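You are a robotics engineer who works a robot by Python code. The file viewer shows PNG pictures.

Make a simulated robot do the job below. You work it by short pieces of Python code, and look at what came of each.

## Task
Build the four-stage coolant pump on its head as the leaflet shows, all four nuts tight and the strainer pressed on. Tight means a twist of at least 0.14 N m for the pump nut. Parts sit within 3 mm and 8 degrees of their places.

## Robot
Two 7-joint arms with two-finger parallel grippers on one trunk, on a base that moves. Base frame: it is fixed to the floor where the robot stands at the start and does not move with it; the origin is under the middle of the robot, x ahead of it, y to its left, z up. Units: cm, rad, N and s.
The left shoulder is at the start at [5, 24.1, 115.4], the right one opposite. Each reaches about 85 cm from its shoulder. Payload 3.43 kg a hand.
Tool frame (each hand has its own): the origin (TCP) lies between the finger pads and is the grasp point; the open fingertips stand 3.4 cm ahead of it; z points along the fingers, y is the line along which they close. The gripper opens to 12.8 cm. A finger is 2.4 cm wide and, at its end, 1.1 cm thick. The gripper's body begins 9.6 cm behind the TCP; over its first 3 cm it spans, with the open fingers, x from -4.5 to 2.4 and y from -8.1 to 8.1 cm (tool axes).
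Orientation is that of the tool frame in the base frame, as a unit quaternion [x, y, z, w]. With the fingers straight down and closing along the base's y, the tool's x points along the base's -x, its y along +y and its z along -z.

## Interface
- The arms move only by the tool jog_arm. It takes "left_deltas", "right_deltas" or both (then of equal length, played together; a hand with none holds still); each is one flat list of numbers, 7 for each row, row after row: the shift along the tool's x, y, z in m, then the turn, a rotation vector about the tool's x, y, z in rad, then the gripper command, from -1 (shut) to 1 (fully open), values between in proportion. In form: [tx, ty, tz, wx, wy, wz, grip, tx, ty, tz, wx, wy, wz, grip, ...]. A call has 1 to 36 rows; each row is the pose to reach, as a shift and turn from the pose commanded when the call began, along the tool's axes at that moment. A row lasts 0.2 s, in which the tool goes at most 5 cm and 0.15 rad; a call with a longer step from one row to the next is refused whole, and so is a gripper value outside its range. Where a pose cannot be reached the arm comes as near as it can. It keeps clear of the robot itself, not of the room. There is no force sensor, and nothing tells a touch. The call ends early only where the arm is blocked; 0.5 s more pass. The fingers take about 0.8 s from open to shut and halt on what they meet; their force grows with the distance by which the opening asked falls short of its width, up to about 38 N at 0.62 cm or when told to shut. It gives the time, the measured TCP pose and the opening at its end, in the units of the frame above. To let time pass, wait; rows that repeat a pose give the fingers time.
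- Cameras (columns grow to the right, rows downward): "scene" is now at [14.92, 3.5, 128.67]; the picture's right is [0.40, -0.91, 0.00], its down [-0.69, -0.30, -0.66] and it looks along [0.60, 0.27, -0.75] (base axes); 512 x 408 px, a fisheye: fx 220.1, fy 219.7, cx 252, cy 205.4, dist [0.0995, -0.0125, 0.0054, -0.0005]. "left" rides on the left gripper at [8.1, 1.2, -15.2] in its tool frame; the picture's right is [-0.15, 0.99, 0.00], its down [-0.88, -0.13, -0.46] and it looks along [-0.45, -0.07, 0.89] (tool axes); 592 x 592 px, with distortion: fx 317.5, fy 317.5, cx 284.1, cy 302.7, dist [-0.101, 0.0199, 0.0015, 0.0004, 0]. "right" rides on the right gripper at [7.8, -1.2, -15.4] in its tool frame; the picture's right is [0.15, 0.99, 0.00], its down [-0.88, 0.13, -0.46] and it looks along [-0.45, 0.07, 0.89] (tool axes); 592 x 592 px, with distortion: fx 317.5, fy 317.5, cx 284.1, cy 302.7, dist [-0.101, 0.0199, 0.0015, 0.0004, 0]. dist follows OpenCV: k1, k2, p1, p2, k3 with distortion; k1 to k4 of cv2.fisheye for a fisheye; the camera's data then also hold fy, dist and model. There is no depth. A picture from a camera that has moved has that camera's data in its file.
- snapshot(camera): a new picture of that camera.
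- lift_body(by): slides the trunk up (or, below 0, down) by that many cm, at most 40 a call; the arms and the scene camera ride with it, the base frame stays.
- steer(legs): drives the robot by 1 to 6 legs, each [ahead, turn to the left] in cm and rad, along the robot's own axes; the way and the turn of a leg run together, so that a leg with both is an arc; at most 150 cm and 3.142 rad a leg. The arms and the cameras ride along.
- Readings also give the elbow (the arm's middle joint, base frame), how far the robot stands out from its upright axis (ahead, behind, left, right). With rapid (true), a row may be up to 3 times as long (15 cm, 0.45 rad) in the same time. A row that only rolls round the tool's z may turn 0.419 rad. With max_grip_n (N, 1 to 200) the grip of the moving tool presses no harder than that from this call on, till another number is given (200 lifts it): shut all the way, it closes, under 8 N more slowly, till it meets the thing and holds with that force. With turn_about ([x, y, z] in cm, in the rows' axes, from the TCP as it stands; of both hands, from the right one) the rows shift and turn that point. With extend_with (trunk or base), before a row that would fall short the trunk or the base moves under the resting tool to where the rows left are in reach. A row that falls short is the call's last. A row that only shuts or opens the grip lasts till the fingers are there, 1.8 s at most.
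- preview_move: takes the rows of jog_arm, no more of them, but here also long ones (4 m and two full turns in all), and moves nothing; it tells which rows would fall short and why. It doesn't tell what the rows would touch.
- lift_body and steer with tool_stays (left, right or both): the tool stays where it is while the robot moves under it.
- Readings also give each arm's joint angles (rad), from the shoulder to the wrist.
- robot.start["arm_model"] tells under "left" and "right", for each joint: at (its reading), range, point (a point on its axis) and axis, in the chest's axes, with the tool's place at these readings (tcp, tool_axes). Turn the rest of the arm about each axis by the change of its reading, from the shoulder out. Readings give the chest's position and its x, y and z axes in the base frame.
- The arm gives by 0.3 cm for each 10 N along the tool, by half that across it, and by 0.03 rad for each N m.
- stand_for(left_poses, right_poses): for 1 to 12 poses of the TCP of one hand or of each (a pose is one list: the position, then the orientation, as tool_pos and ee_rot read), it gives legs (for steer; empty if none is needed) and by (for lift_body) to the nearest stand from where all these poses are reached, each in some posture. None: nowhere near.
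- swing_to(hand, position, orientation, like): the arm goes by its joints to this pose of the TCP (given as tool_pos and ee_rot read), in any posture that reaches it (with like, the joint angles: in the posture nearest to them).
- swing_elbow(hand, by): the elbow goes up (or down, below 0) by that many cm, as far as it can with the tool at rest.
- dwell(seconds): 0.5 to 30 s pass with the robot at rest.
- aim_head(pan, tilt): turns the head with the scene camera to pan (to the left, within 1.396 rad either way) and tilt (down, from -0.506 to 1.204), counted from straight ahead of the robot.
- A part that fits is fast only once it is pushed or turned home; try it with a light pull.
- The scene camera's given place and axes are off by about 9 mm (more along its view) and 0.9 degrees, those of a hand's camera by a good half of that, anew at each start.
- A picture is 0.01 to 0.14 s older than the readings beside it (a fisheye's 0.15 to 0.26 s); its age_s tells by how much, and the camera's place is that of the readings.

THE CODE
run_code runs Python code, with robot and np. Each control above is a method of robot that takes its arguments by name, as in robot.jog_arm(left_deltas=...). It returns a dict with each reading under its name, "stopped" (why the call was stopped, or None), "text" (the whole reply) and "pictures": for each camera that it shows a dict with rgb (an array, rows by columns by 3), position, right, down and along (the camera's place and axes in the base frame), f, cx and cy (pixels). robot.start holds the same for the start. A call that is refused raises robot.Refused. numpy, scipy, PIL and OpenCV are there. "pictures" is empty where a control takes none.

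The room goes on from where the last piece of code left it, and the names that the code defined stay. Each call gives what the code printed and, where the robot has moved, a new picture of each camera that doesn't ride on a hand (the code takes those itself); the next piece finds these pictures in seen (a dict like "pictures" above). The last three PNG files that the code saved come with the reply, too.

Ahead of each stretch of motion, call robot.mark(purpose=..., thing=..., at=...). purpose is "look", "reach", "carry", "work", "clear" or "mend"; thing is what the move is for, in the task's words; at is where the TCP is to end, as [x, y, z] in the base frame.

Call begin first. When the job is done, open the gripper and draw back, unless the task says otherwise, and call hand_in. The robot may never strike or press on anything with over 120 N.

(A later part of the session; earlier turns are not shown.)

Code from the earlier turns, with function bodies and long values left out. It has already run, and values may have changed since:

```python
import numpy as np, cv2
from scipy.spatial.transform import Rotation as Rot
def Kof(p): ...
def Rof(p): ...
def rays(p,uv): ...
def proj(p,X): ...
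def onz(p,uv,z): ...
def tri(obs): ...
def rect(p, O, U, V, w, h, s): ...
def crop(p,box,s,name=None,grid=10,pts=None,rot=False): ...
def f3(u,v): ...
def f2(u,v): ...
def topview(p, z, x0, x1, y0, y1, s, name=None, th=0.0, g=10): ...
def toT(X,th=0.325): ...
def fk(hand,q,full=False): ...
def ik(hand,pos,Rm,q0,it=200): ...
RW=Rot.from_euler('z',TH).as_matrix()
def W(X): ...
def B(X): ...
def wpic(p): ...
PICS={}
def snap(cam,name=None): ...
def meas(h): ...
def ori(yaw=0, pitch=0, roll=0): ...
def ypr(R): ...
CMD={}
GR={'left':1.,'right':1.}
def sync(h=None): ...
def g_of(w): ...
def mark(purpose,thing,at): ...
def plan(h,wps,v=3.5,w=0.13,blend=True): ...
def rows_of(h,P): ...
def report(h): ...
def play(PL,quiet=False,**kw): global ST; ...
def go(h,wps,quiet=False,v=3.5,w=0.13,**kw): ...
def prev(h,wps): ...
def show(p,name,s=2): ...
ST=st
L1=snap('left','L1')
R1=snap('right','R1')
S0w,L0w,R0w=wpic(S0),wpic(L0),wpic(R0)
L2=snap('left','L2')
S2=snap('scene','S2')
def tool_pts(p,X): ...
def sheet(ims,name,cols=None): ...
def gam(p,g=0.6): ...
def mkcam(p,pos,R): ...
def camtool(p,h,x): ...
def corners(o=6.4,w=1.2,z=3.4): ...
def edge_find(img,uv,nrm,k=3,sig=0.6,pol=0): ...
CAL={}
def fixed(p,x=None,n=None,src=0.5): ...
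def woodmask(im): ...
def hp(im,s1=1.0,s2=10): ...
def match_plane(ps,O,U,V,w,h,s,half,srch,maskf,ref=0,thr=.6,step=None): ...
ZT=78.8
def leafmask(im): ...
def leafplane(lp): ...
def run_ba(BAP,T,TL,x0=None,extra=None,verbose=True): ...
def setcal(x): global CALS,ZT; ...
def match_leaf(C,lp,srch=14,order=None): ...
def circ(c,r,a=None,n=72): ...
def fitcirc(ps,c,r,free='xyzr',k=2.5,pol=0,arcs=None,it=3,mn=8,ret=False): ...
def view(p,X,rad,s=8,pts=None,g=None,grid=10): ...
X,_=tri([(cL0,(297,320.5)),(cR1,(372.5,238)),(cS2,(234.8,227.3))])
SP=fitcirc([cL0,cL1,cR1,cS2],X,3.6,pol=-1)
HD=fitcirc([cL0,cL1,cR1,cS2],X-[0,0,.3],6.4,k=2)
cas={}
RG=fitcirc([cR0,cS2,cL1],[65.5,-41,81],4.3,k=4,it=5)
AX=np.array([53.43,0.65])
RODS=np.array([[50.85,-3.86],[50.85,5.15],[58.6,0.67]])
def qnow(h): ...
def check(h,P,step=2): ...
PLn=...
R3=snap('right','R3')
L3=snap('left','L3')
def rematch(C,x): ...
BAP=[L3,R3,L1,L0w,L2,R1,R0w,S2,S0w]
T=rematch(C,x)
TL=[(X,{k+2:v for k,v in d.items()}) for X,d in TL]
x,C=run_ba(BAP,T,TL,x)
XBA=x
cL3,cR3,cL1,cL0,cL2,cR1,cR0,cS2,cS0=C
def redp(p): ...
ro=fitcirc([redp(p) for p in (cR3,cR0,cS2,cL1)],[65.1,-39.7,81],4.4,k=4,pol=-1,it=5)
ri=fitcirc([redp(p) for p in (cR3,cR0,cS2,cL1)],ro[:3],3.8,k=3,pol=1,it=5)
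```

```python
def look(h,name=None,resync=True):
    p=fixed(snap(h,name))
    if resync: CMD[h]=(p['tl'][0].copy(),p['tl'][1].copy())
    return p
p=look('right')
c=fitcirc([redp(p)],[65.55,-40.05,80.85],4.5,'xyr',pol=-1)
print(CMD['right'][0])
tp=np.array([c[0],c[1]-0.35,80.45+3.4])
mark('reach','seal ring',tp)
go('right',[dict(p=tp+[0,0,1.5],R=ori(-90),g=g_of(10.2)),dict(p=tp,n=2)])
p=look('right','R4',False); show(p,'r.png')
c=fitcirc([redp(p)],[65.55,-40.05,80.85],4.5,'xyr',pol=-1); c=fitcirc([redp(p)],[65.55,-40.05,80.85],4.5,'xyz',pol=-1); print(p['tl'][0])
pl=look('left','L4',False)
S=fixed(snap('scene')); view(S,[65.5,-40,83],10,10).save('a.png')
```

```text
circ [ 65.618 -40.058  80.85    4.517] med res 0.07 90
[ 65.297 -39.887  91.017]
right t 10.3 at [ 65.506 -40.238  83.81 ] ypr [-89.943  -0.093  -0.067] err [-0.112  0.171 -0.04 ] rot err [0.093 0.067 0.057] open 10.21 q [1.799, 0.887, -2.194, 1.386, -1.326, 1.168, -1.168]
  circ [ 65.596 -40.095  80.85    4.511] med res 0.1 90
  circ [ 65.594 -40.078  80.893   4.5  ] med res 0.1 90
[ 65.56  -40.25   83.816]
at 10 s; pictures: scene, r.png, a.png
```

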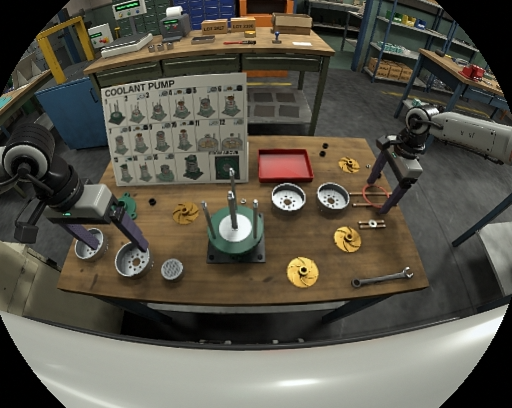

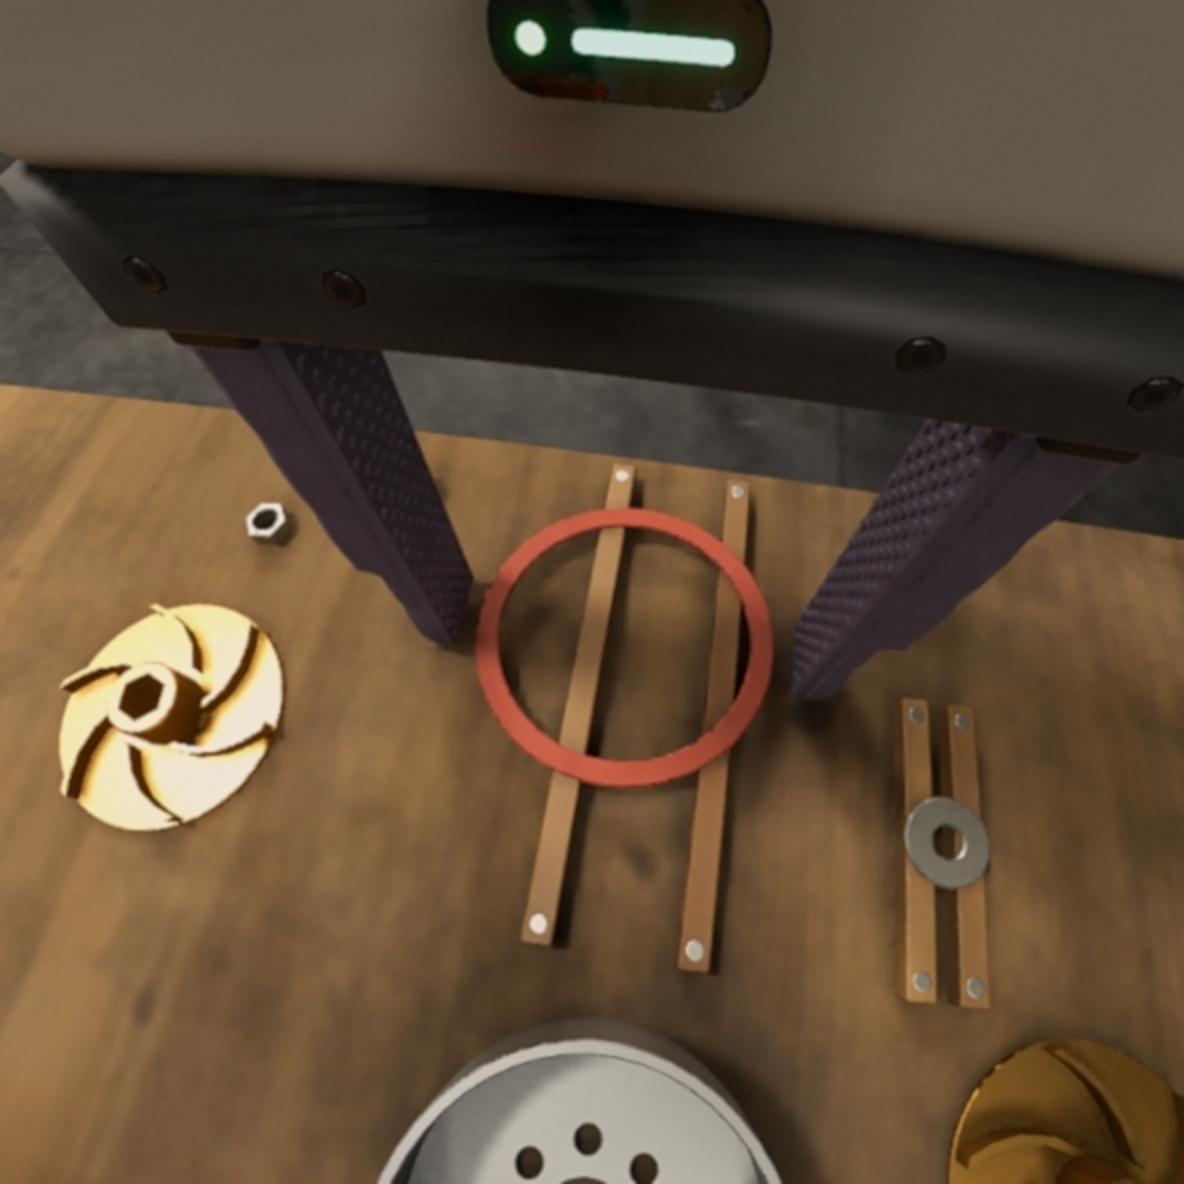

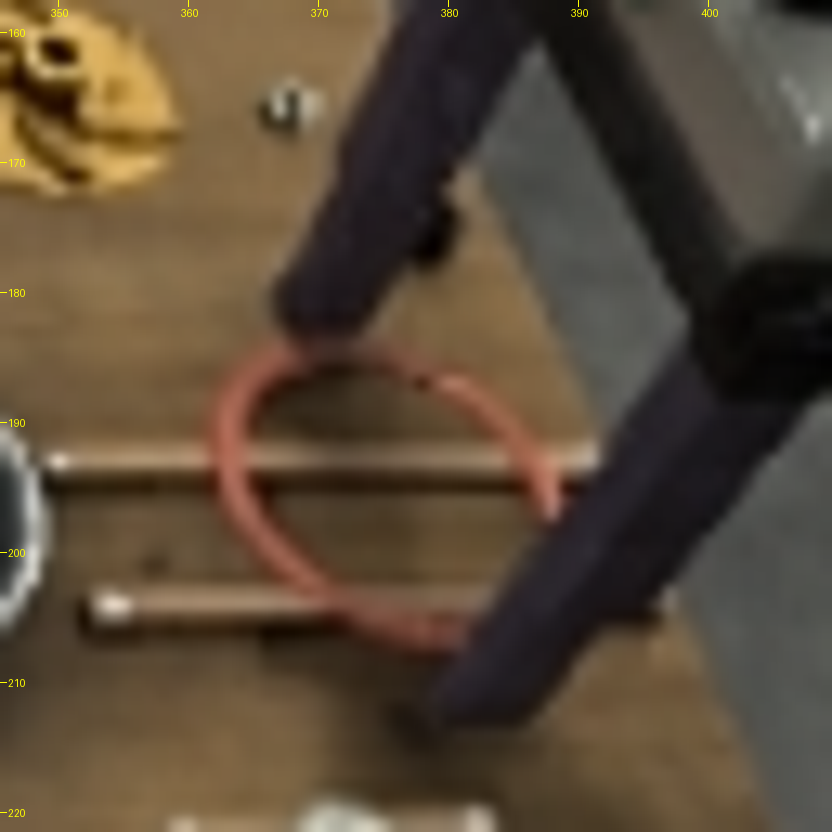

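```python
go('right',[dict(g=g_of(8.0),gnow=True,n=2)],max_grip_n=6)
p=look('right','R5',False)
mark('carry','seal ring',[53.6,0.65,103])
go('right',[dict(p=CMD['right'][0]+[0,0,4],n=2)])
p2=look('right','R6',False)
for q in (p,p2):
    t,R=q['tl']; c=fitcirc([redp(q)],t+R@[0.17,0,2.95],4.5,'xyz',pol=-1); print(R.T@(c[:3]-t))
sheet([view(q,q['tl'][0]+[0,0,-3],7,9) for q in (p,p2)],'a.png')
```

```text
right t 12.5 at [ 65.537 -40.27   83.8  ] ypr [-89.943  -0.      0.   ] err [-0.081  0.139 -0.05 ] rot err [0.    0.    0.057] open 8.96 q [1.798, 0.887, -2.194, 1.384, -1.328, 1.168, -1.169]
right t 13.3 at [ 65.462 -40.181  87.82 ] ypr [-89.943  -0.      0.   ] err [-0.156  0.228 -0.03 ] rot err [0.    0.    0.057] open 8.96 q [1.874, 0.909, -2.168, 1.412, -1.318, 1.257, -1.164]
  circ [ 65.59  -40.078  80.886   4.5  ] med res 0.1 90
[0.197 0.001 2.922]
  circ [ 65.578 -40.052  84.895   4.5  ] med res 0.12 90
[0.195 0.007 2.921]
at 13 s; pictures: scene, a.png
```

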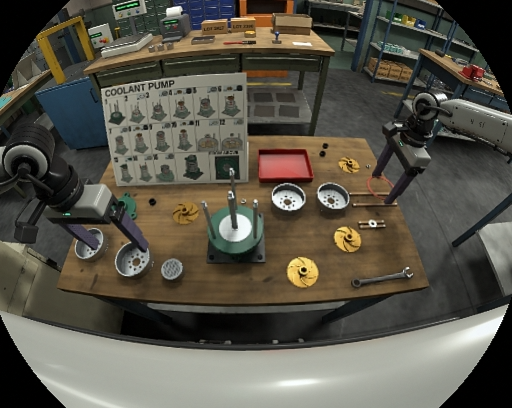

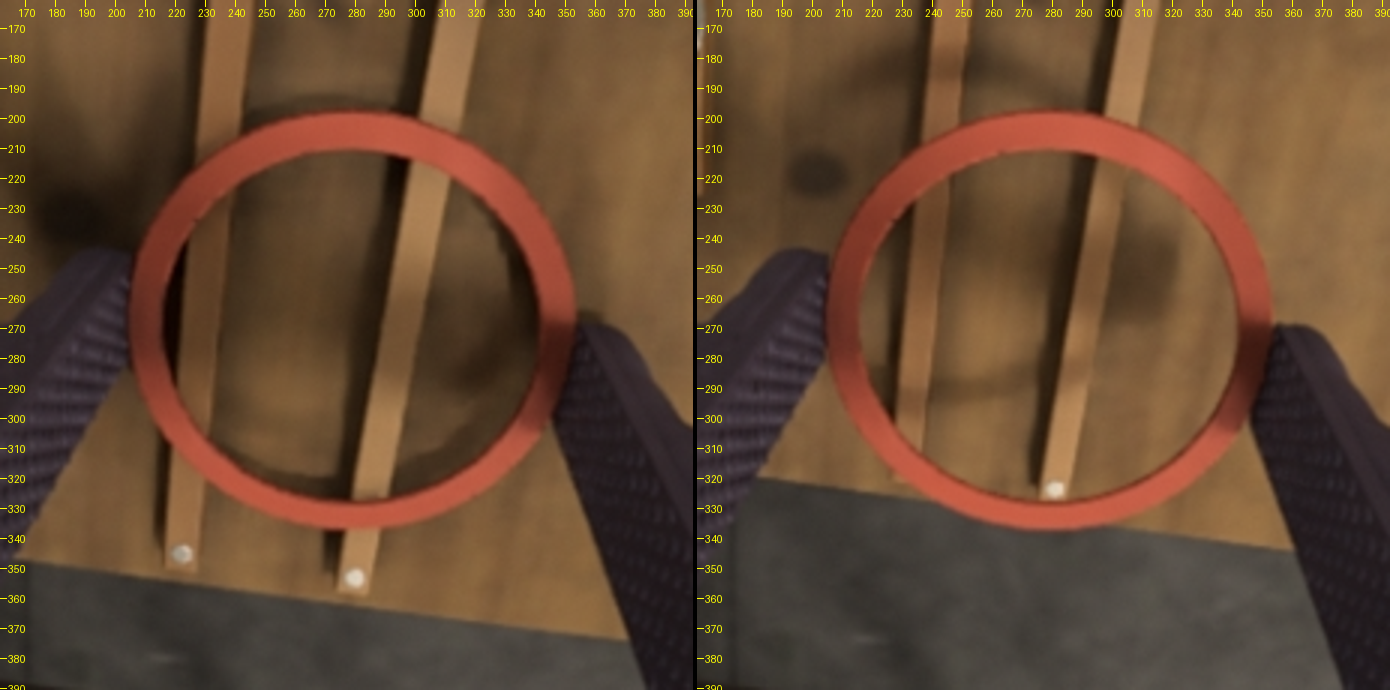

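```python
GK=np.array([0.195,0.004,2.92])
def bez(h,ctrl,R1=None,g=None,v=3.5,w=0.13,nmin=1,rv=None,rs=(0,1),gs=(0,1),start=None):
    """smooth path through Bezier control points, eased at the end"""
    p0,R0,g0=start or (CMD[h][0],CMD[h][1],GR[h]); Pc=np.array([p0]+[np.array(c,float) for c in ctrl]); R1=R0 if R1 is None else R1; g=g0 if g is None else g
    from math import comb
    u=np.linspace(0,1,400); m=len(Pc)-1
    Q=sum(comb(m,i)*(u**i*(1-u)**(m-i))[:,None]*Pc[i] for i in range(m+1))
    s=np.r_[0,np.cumsum(np.linalg.norm(np.diff(Q,axis=0),axis=1))]; L=s[-1]
    rv=Rot.from_matrix(R0.T@R1).as_rotvec() if rv is None else np.array(rv,float)
    n=int(max(nmin,np.ceil(L/v*1.15),np.ceil(np.linalg.norm(rv)/w/(rs[1]-rs[0])),1)); out=[]
    for i in range(1,n+1):
        t=i/n; e=t-0.15*np.sin(2*np.pi*t)/(2*np.pi)*(1 if n>3 else 0)
        uu=np.interp(e*L,s,u) if L>1e-9 else t; pos=np.array([np.interp(uu,u,Q[:,j]) for j in range(3)])
        a=np.clip((t-rs[0])/(rs[1]-rs[0]),0,1); b=np.clip((t-gs[0])/(gs[1]-gs[0]),0,1)
        out.append((pos,R0@Rot.from_rotvec(rv*a).as_matrix(),g0+(g-g0)*b))
    return out
P=bez('right',[[65.5,-38,104],[56,-12,105],[53.63,0.65,103]],ori(0))
print(np.array([a[0] for a in P])); check('right',P)
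play({'right':P})
p=look('right','R7')
t,R=p['tl']; c=fitcirc([redp(p)],t+R@GK,4.5,'xyz',pol=-1); print(R.T@(c[:3]-t))
sp=fitcirc([p],[53.43,.65,85.1],3.65,'xyr',pol=-1)
view(p,[53.4,.65,95],8,14,[circ(sp[:3],sp[3]),[[*r,98.3] for r in RODS],[[*AX,97.65]]]).rotate(180).save('a.png')
```

```text
[[ 65.524 -39.84   90.269]
 [ 65.269 -38.836  92.592]
 [ 64.843 -37.374  94.763]
 [ 64.254 -35.469  96.722]
 [ 63.522 -33.173  98.432]
 [ 62.676 -30.552  99.877]
 [ 61.747 -27.685 101.061]
 [ 60.767 -24.651 101.996]
 [ 59.77  -21.53  102.703]
 [ 58.784 -18.396 103.206]
 [ 57.836 -15.317 103.531]
 [ 56.946 -12.34  103.706]
 [ 56.126  -9.499 103.756]
 [ 55.382  -6.802 103.701]
 [ 54.717  -4.235 103.556]
 [ 54.131  -1.767 103.325]
 [ 53.63    0.65  103.   ]]
right rows 17 worst 0.0 q [ 2.042  0.134 -1.75   1.589 -1.103  1.463 -1.754]
right t 17.2 at [ 53.498   0.713 103.21 ] ypr [-0.153 -0.245 -0.076] err [-0.132  0.063  0.21 ] rot err [-0.075  0.245 -0.152] open 8.96 q [2.04, 0.124, -1.751, 1.578, -1.098, 1.464, -1.752]
  circ [ 53.432   0.763 100.231   4.5  ] med res 0.12 90
[ 0.169 -0.002  2.965]
  circ [53.524  0.582 85.1    3.692] med res 0.08 72
at 17 s; pictures: scene, a.png
```

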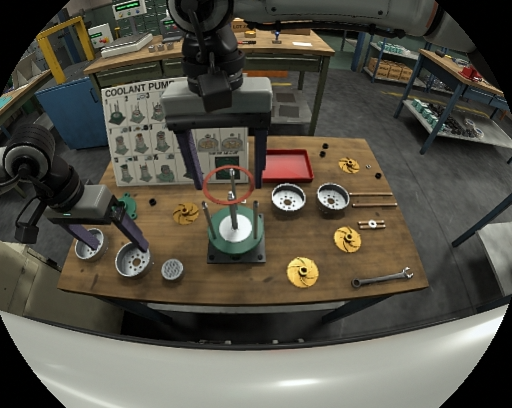

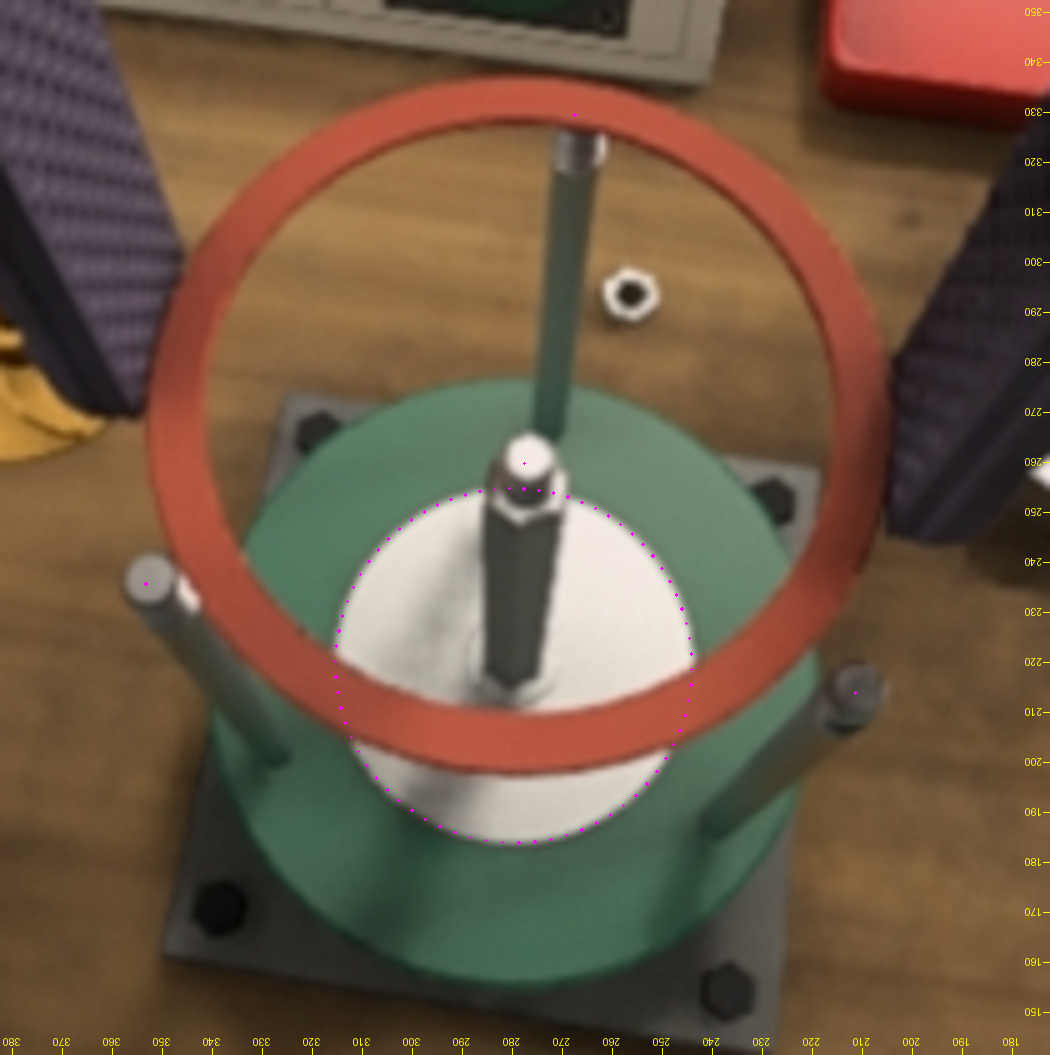

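```python
GK=np.array([0.18,0.0,2.95])
tp=np.array([53.50+.18,0.60,90.2])
mark('carry','seal ring',[53.68,0.6,88.8])
go('right',[dict(p=[tp[0],tp[1],101.5],R=ori(0)),dict(p=tp,v=2.5)])
p=look('right','R8')
t,R=p['tl']; c=fitcirc([redp(p)],t+R@GK,4.5,'xyz',pol=-1); print(R.T@(c[:3]-t),t)
sp=fitcirc([p],[53.5,.6,85.1],3.69,'xyr',pol=-1,arcs=[[(120,240)]])
hd=fitcirc([p],[53.5,.6,84.93],6.3,'xyr',arcs=[[(-60,-10),(10,60),(135,225)]])
view(p,[53.4,.65,86],8,14,[circ(sp[:3],sp[3]),circ(hd[:3],hd[3])]).rotate(180).save('a.png')
S=fixed(snap('scene')); view(S,[53,0,95],12,10,g=.7).save('b.png')
```

```text
right t 18.8 at [53.571  0.741 90.15 ] ypr [0.318 0.245 0.075] err [-0.109  0.141 -0.05 ] rot err [ 0.075 -0.245  0.318] open 8.96 q [1.848, 0.096, -1.923, 1.656, -1.311, 1.234, -1.681]
  circ [53.571  0.689 87.208  4.5  ] med res 0.09 82
[ 0.172 -0.001  2.979] [53.731  0.682 90.188]
  circ [54.308  0.769 85.1    4.171] med res 0.13 33
  circ [53.602  0.716 84.93   6.281] med res 0.16 57
at 19 s; pictures: scene, a.png, b.png
```

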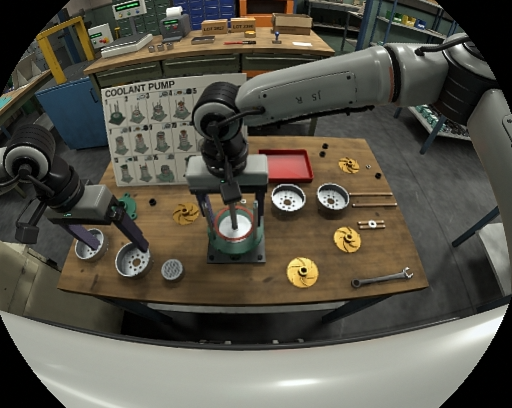

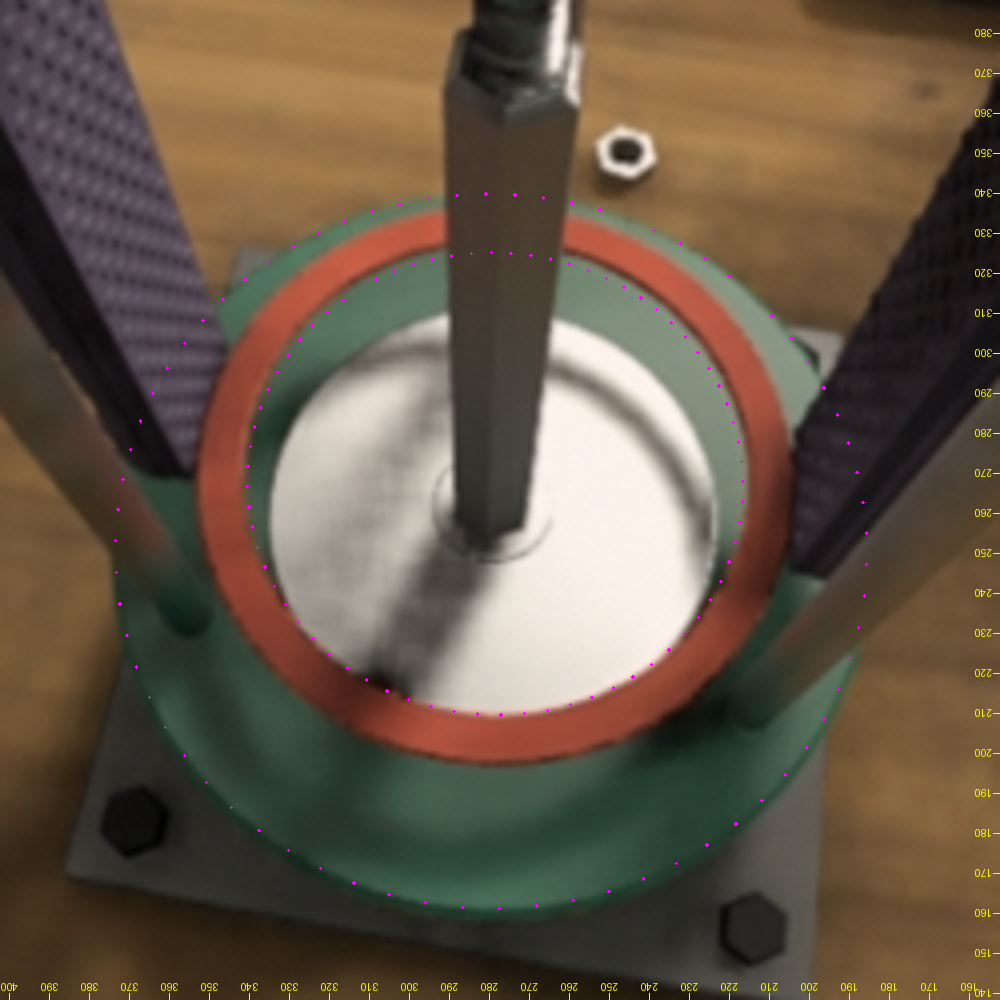

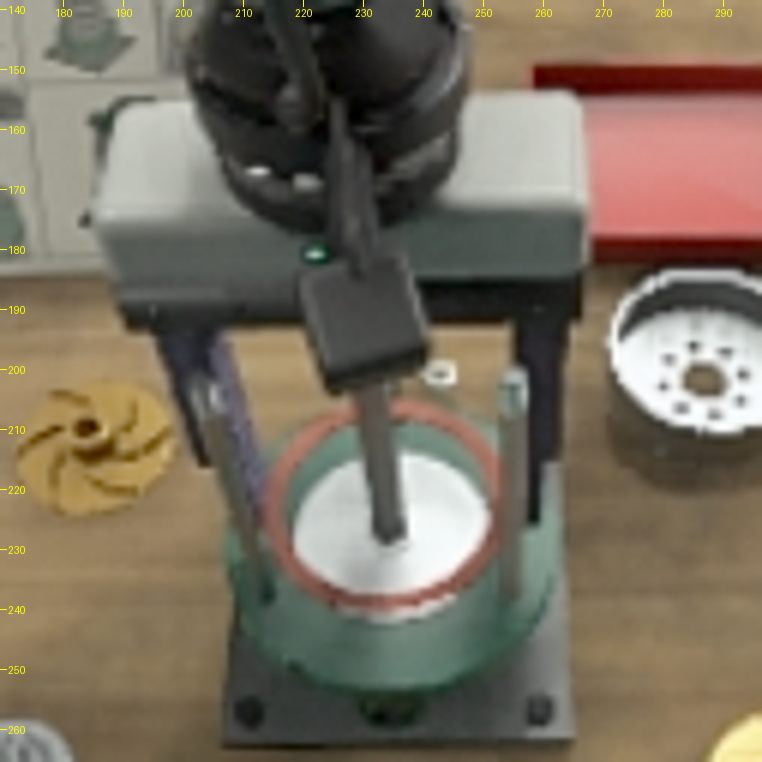

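```python
sp=fitcirc([p],[53.55,.65,85.1],3.69,'xyr',pol=-1,arcs=[[(-100,-20),(20,100)]])
sp=fitcirc([p],[53.55,.65,85.1],3.69,'xy',pol=-1,arcs=[[(-100,-20),(20,100)]])
pt=camtool(p,'right',CAL['right'])
print('body edge',onz(pt,[(591-600/2,591-366/2),(591-300/2,591-343/2),(591-900/2,591-420/2)],-9.6))
pt=camtool(L3,'left',CAL['left'])
print('body edge L',onz(pt,[(591-600/2,591-408/2),(591-300/2,591-443/2)],-9.6))
X=onz(S,[(205,192.7),(255,192.7)],t[2]+9.6); print((X-t)@R)
```

```text
circ [53.537  0.677 85.1    3.708] med res 0.11 49
  circ [53.563  0.68  85.1    3.69 ] med res 0.15 49
body edge [[ 2.088  0.287 -9.6  ]
 [ 2.23   3.883 -9.6  ]
 [ 2.287 -3.084 -9.6  ]]
body edge L [[ 2.225 -0.014 -9.6  ]
 [ 2.208  3.17  -9.6  ]]
[[ 1.941  3.944 -9.596]
 [ 2.168 -4.495 -9.623]]
at 19 s; pictures: none, as the robot has not moved
```

```python
t=CMD['right'][0]
go('right',[dict(p=[t[0]-0.02,t[1]-0.01,88.65],n=2)])
p=look('right','R9')
t,R=p['tl']; c=fitcirc([redp(p)],t+R@GK,4.5,'xyz',pol=-1); print(R.T@(c[:3]-t),t)
sp=fitcirc([p],[53.55,.65,85.1],3.70,'xy',pol=-1,arcs=[[(-70,-20),(20,70)]],k=1.5)
hd=fitcirc([p],[53.5,.6,84.93],6.3,'xyr',arcs=[[(-60,-10),(10,60),(135,225)]])
view(p,[53.4,.65,86],7,14,[circ(sp[:3],sp[3]),circ(hd[:3],hd[3])]).rotate(180).save('a.png')
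```

```text
right t 19.6 at [53.719  0.711 88.59 ] ypr [0.205 0.245 0.075] err [ 0.008  0.039 -0.06 ] rot err [-0.098 -0.012 -0.001] open 8.96 q [1.82, 0.091, -1.944, 1.653, -1.337, 1.21, -1.672]
  circ [53.527  0.707 85.629  4.5  ] med res 0.1 84
[ 0.195 -0.004  2.951] [53.715  0.71  88.58 ]
  circ [53.475  0.725 85.1    3.7  ] med res 0.11 33
  circ [53.535  0.746 84.93   6.249] med res 0.12 57
at 20 s; pictures: scene, a.png
```

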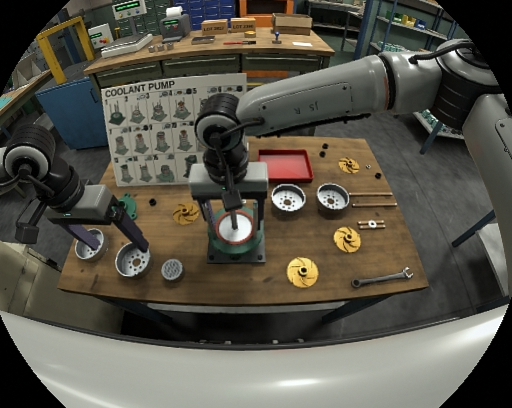

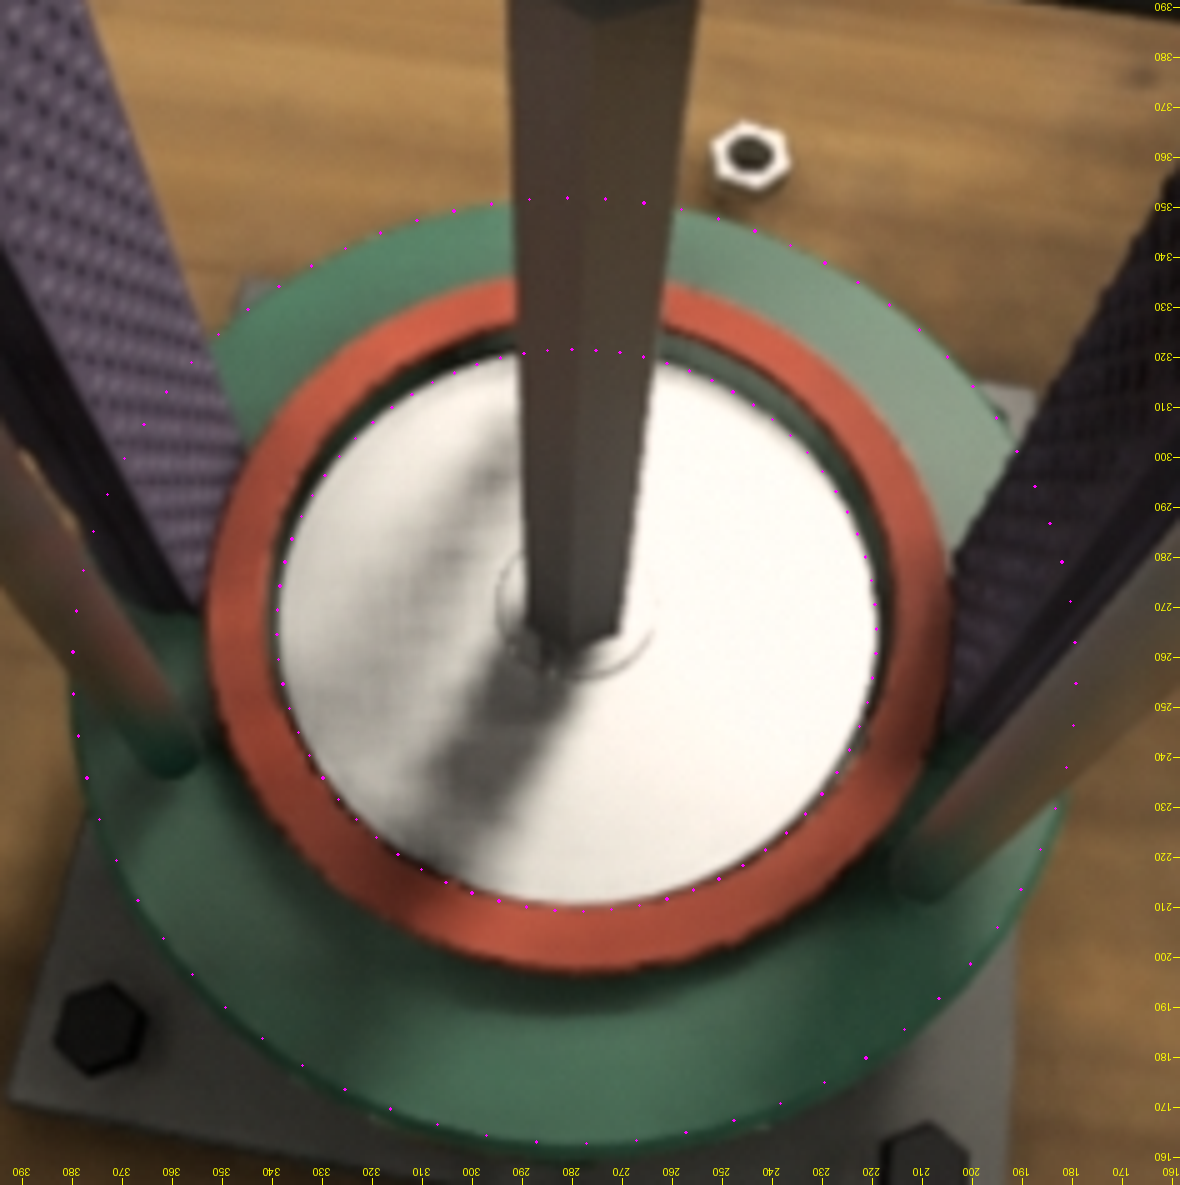

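```python
mark('clear','seal ring',[53.7,0.7,103])
go('right',[dict(g=g_of(10.2),gnow=True)])
p=look('right','R10',False)
t,R=p['tl']; c=fitcirc([redp(p)],[53.5,.7,85.1],4.5,'xyz',pol=-1)
sp=fitcirc([p],[53.55,.65,85.1],3.70,'xyr',pol=-1,k=1.5)
view(p,[53.4,.65,86],7,14).rotate(180).save('a.png')
```

```text
right t 20.3 at [53.719  0.711 88.58 ] ypr [0.205 0.245 0.075] err [ 0.004  0.001 -0.   ] rot err [ 0.04  -0.103  0.036] open 10.25 q [1.82, 0.091, -1.944, 1.653, -1.339, 1.21, -1.672]
  circ [53.559  0.712 84.914  4.5  ] med res 0.07 84
  circ [53.511  0.729 85.1    3.674] med res 0.21 83
at 20 s; pictures: scene, a.png
```

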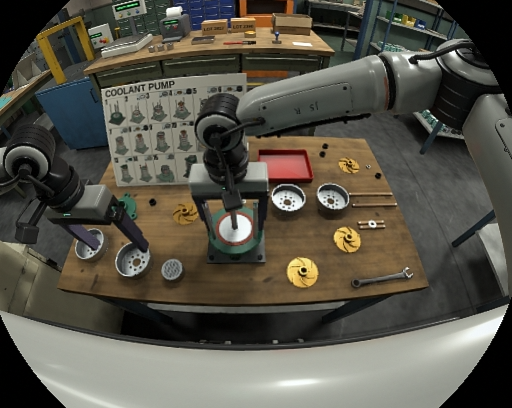

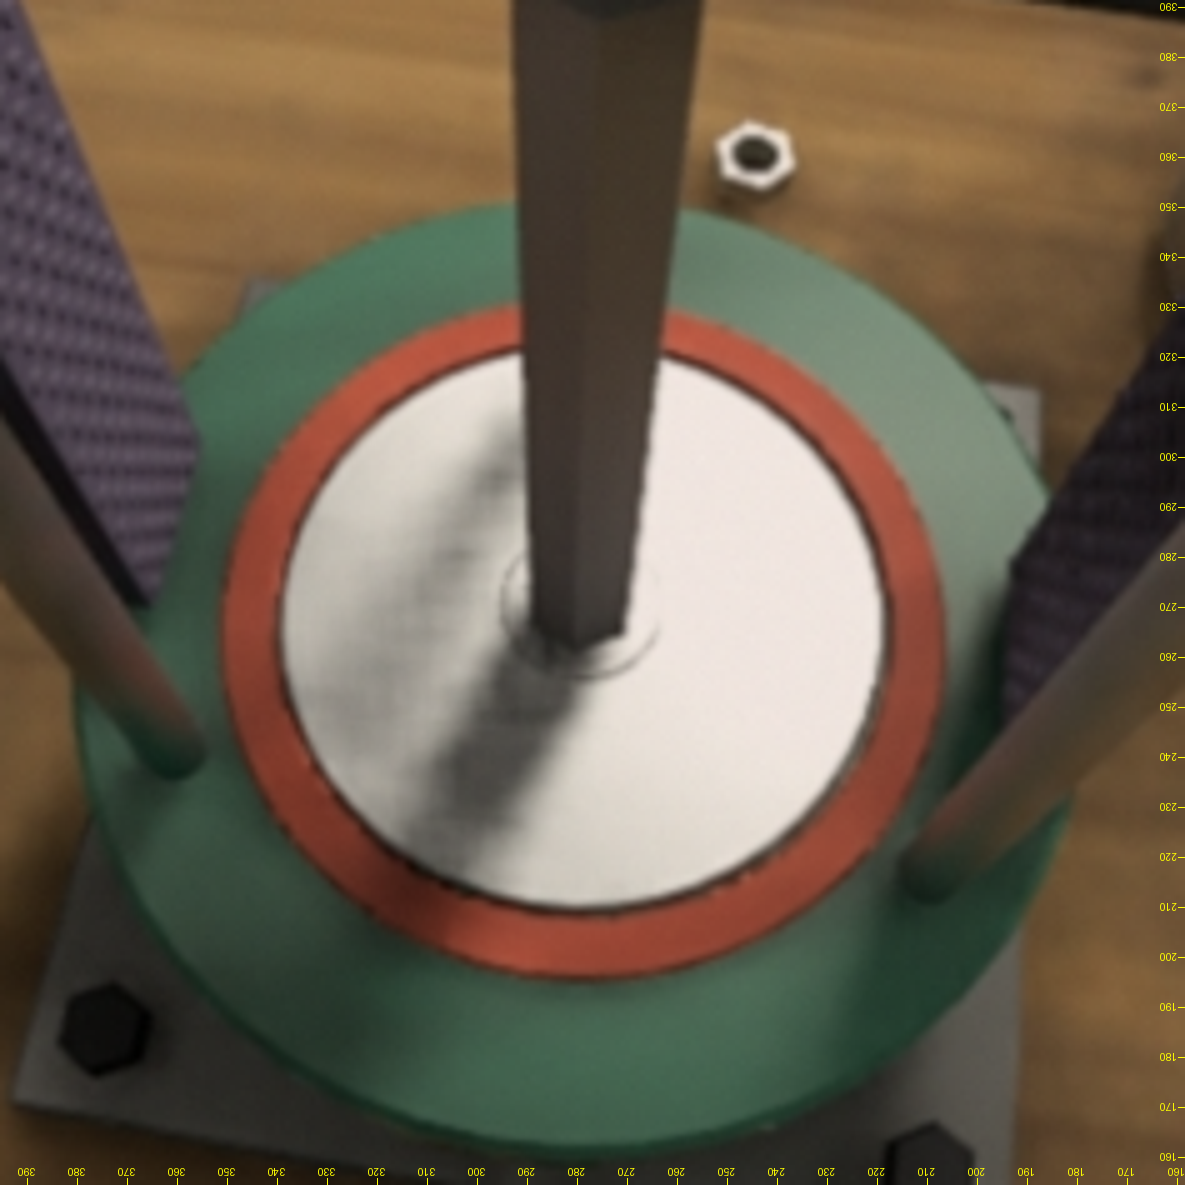

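```python
pl=look('left')
a=fitcirc([pl],[46.45,25.2,82.8],4.5,'xyr',pol=-1); h=fitcirc([pl],[46.45,25.2,80.2],1.05,'xyr',pol=1)
cR4=fixed(PICS['R4']); 
def darkp(p):
    q=dict(p); q['rgb']=np.clip(p['rgb'][...,0].astype(np.float32),0,70)*3; return q
for nm,obs in (('s1',[(cS2,(377.7,174.8)),(cL1,(591-1141/2,591-414/2))]),('s2',[(cS2,(322,153.2)),(cR1,(210,343)),(cR3,(591-76/2,591-939/2))]),('s3',[(cS2,(324.9,145.2)),(cR1,(200.5,357))]),('sL',[(cS2,(151.7,201.5)),(cL1,(351.5,303.3)),(cR1,(461.5,301.5))])):
    print(nm,tri(obs))
sheet([view(cR3,[84,-27.3,80.6],2.2,7,g=.5),view(cL1,[65,25,80.6],2.2,7,g=.5),view(cL3,[61,14.6,81],4.5,7),view(cR4,[79,-35.6,81],4.5,7)],'a.png',2)
```

```text
circ [46.439 25.254 82.8    4.449] med res 0.07 90
  circ [46.46  25.25  80.2    1.128] med res 0.07 90
s1 (array([ 73.986, -44.084,  80.747]), [0.03, 0.03])
s2 (array([ 83.627, -27.152,  80.693]), [0.14, 0.14, 0.01])
s3 (array([ 87.804, -29.143,  80.828]), [0.13, 0.13])
sL (array([64.46 , 25.09 , 80.611]), [0.15, 0.03, 0.16])
at 20 s; pictures: a.png
```

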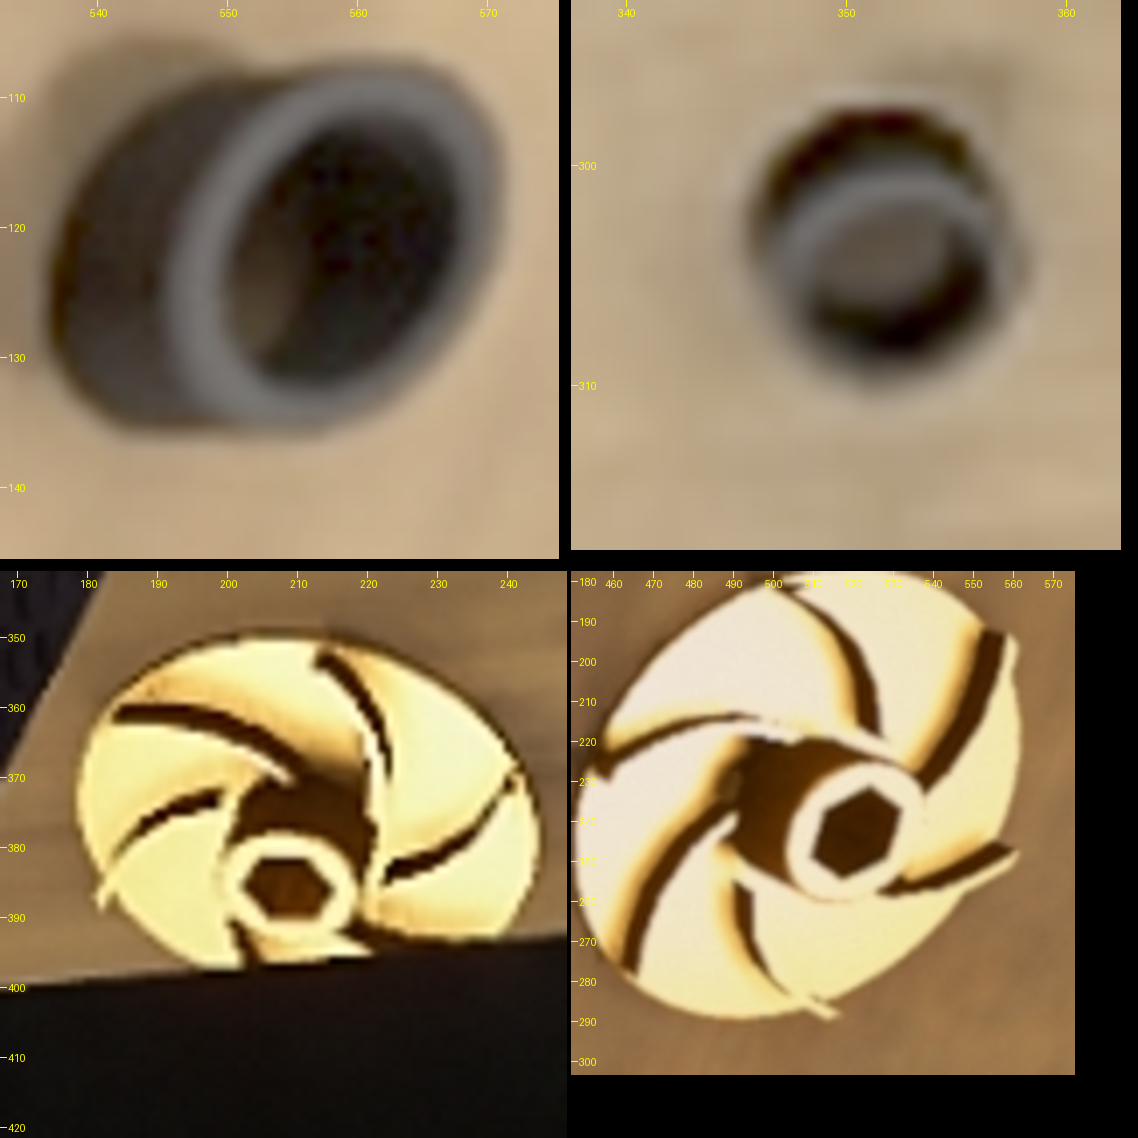

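```python
def chain(h,*segs):
    """segs: functions start->rows"""
    st=(CMD[h][0],CMD[h][1],GR[h]); out=[]
    for s in segs:
        r=s(st); out+=r; st=r[-1]
    return out
def L_(p=None,R=None,g=None,v=3.5,n=1,w=0.13,rv=None):
    def f(st):
        p1=st[0] if p is None else np.array(p,float); R1=st[1] if R is None else R; g1=st[2] if g is None else g
        r=Rot.from_matrix(st[1].T@R1).as_rotvec() if rv is None else np.array(rv,float)
        m=int(max(n,np.ceil(np.linalg.norm(p1-st[0])/v-1e-6),np.ceil(np.linalg.norm(r)/w-1e-6)))
        return [(st[0]+(p1-st[0])*i/m,st[1]@Rot.from_rotvec(r*i/m).as_matrix(),st[2]+(g1-st[2])*i/m) for i in range(1,m+1)]
    return f
def Z_(z,**k): return lambda st:L_([st[0][0],st[0][1],z],**k)(st)
def B_(ctrl,R=None,g=None,**k): return lambda st:bez(None,ctrl,R,g,start=st,**k)
def G_(g,n=1): return lambda st:[(st[0],st[1],g)]*n
Pr=chain('right',Z_(102.3),B_([[54,0,106],[72,-40,104],[74,-44.1,88]],ori(-45),g_of(3.6),gs=(.2,.9),rs=(.1,.9)))
Pl=chain('left',L_([46.45,25.25,86],ori(0),g_of(10.4),v=2),Z_(84.5,n=2))
check('right',Pr)
mark('reach','stage casing',[46.45,25.25,84.5])
play({'right':Pr,'left':Pl},max_grip_n=15)
pl=look('left',None,False); t,R=pl['tl']
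a=fitcirc([pl],[46.45,25.2,82.8],4.45,'xyr',pol=-1); print(R.T@(a[:3]-t))
pr=look('right','R11'); show(pr,'r.png'); show(pl,'l.png',1)
```

```text
right rows 23 worst 0.0 q [ 1.66   0.653 -1.997  0.753 -1.246  1.373 -2.303]
right t 25.8 at [ 74.035 -44.068  87.82 ] ypr [-44.921  -0.327   0.395] err [ 0.035  0.032 -0.18 ] rot err [ 0.51  -0.048  0.077] open 3.76 q [1.641, 0.654, -1.95, 0.742, -1.276, 1.386, -2.311]
left t 25.8 at [46.352 25.401 84.68 ] ypr [-0.021  0.188  0.434] err [-0.098  0.151  0.18 ] rot err [ 0.434 -0.188 -0.021] open 10.35 q [1.466, 1.223, -1.731, 2.293, -1.777, 1.405, -2.053]
  circ [46.407 25.307 82.8    4.467] med res 0.13 90
[-0.115 -0.01   1.803]
at 26 s; pictures: scene, r.png, l.png
```

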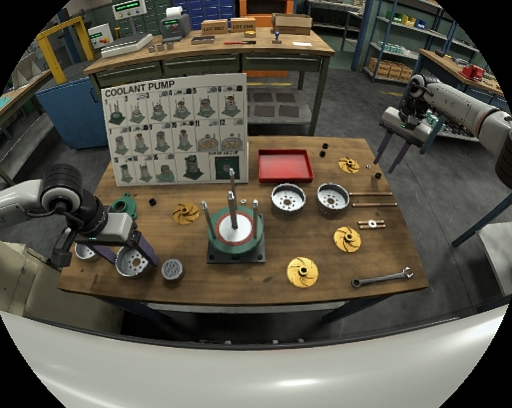

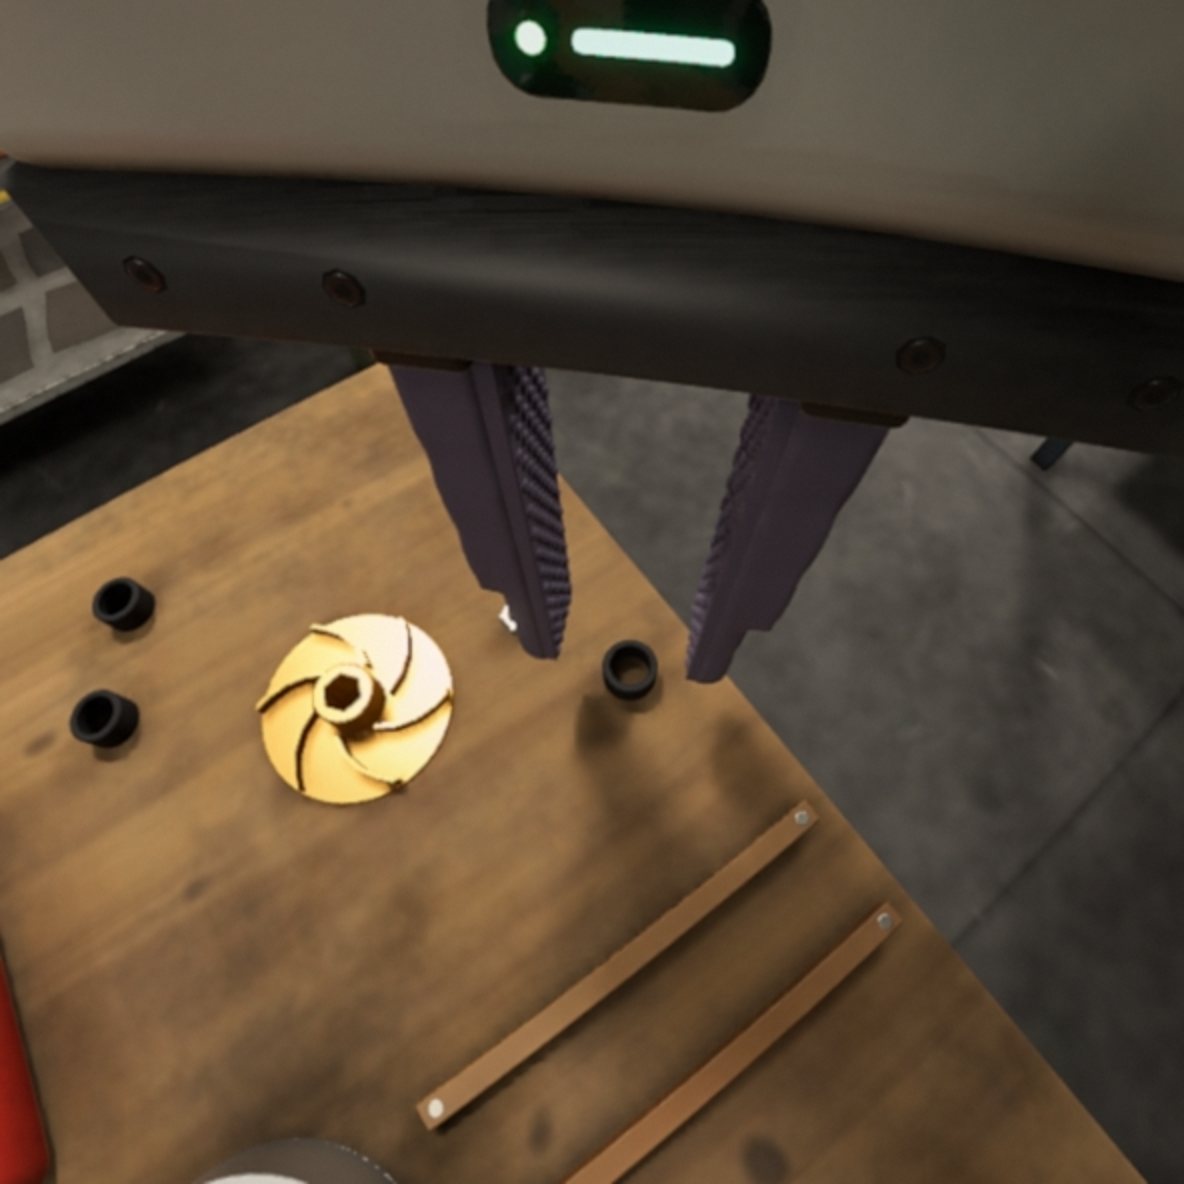

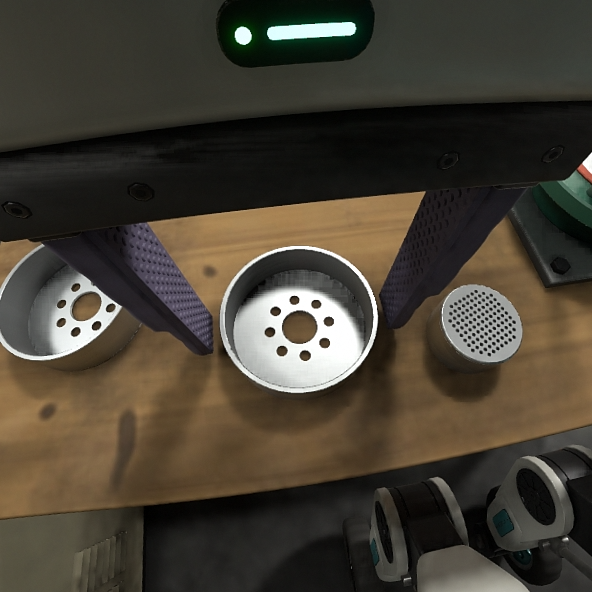

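```python
go('left',[dict(g=g_of(7.8),gnow=True)],max_grip_n=15)
mark('carry','stage casing',[53.4,0.68,104.2])
P=chain('left',B_([[46.4,25.3,103],[50,14,107],[53.4,0.68,104.2]],ori(0)))
print(np.array([a[0] for a in P]).round(1).tolist()); check('left',P)
play({'left':P})
pl=look('left','L5'); t,R=pl['tl']
a=fitcirc([pl],t+R@[-.115,0,1.8],4.47,'xyr',pol=-1); print(R.T@(a[:3]-t))
h=fitcirc([pl],t+R@[-.115,0,4.4],1.12,'xyr',pol=1); print(R.T@(h[:3]-t))
view(pl,[53.4,.65,99],8,14,[circ(a[:3],a[3]),[[*r,98.3] for r in RODS],[[*AX,97.65]]]).rotate(180).save('a.png')
```

```text
left t 27.1 at [46.349 25.423 84.65 ] ypr [-0.021  0.188  0.434] err [-0.101  0.173  0.15 ] rot err [ 0.434 -0.188 -0.021] open 8.95 q [1.52, 1.223, -1.784, 2.295, -1.763, 1.393, -2.051]
[[46.5, 25.2, 87.0], [46.5, 24.9, 89.7], [46.7, 24.4, 92.5], [47.0, 23.5, 95.3], [47.4, 22.0, 98.2], [48.0, 20.0, 100.7], [48.8, 17.3, 102.8], [49.7, 14.3, 104.1], [50.6, 11.3, 104.8], [51.4, 8.4, 105.0], [52.1, 5.7, 104.9], [52.8, 3.1, 104.6], [53.4, 0.7, 104.2]]
left rows 13 worst 0.0 q [ 1.887  0.323 -1.527  1.728 -1.251  1.664 -1.716]
left t 30.2 at [ 53.523   0.662 103.92 ] ypr [-0.021  0.075  0.452] err [ 0.123 -0.018 -0.28 ] rot err [ 0.452 -0.075 -0.021] open 8.95 q [1.857, 0.319, -1.51, 1.73, -1.279, 1.681, -1.709]
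  circ [ 53.588   0.691 102.143   4.473] med res 0.13 88
[-0.155 -0.003  1.8  ]
  circ [53.596  0.694 99.543  1.133] med res 0.07 90
[-0.171 -0.022  4.4  ]
at 30 s; pictures: scene, a.png
```

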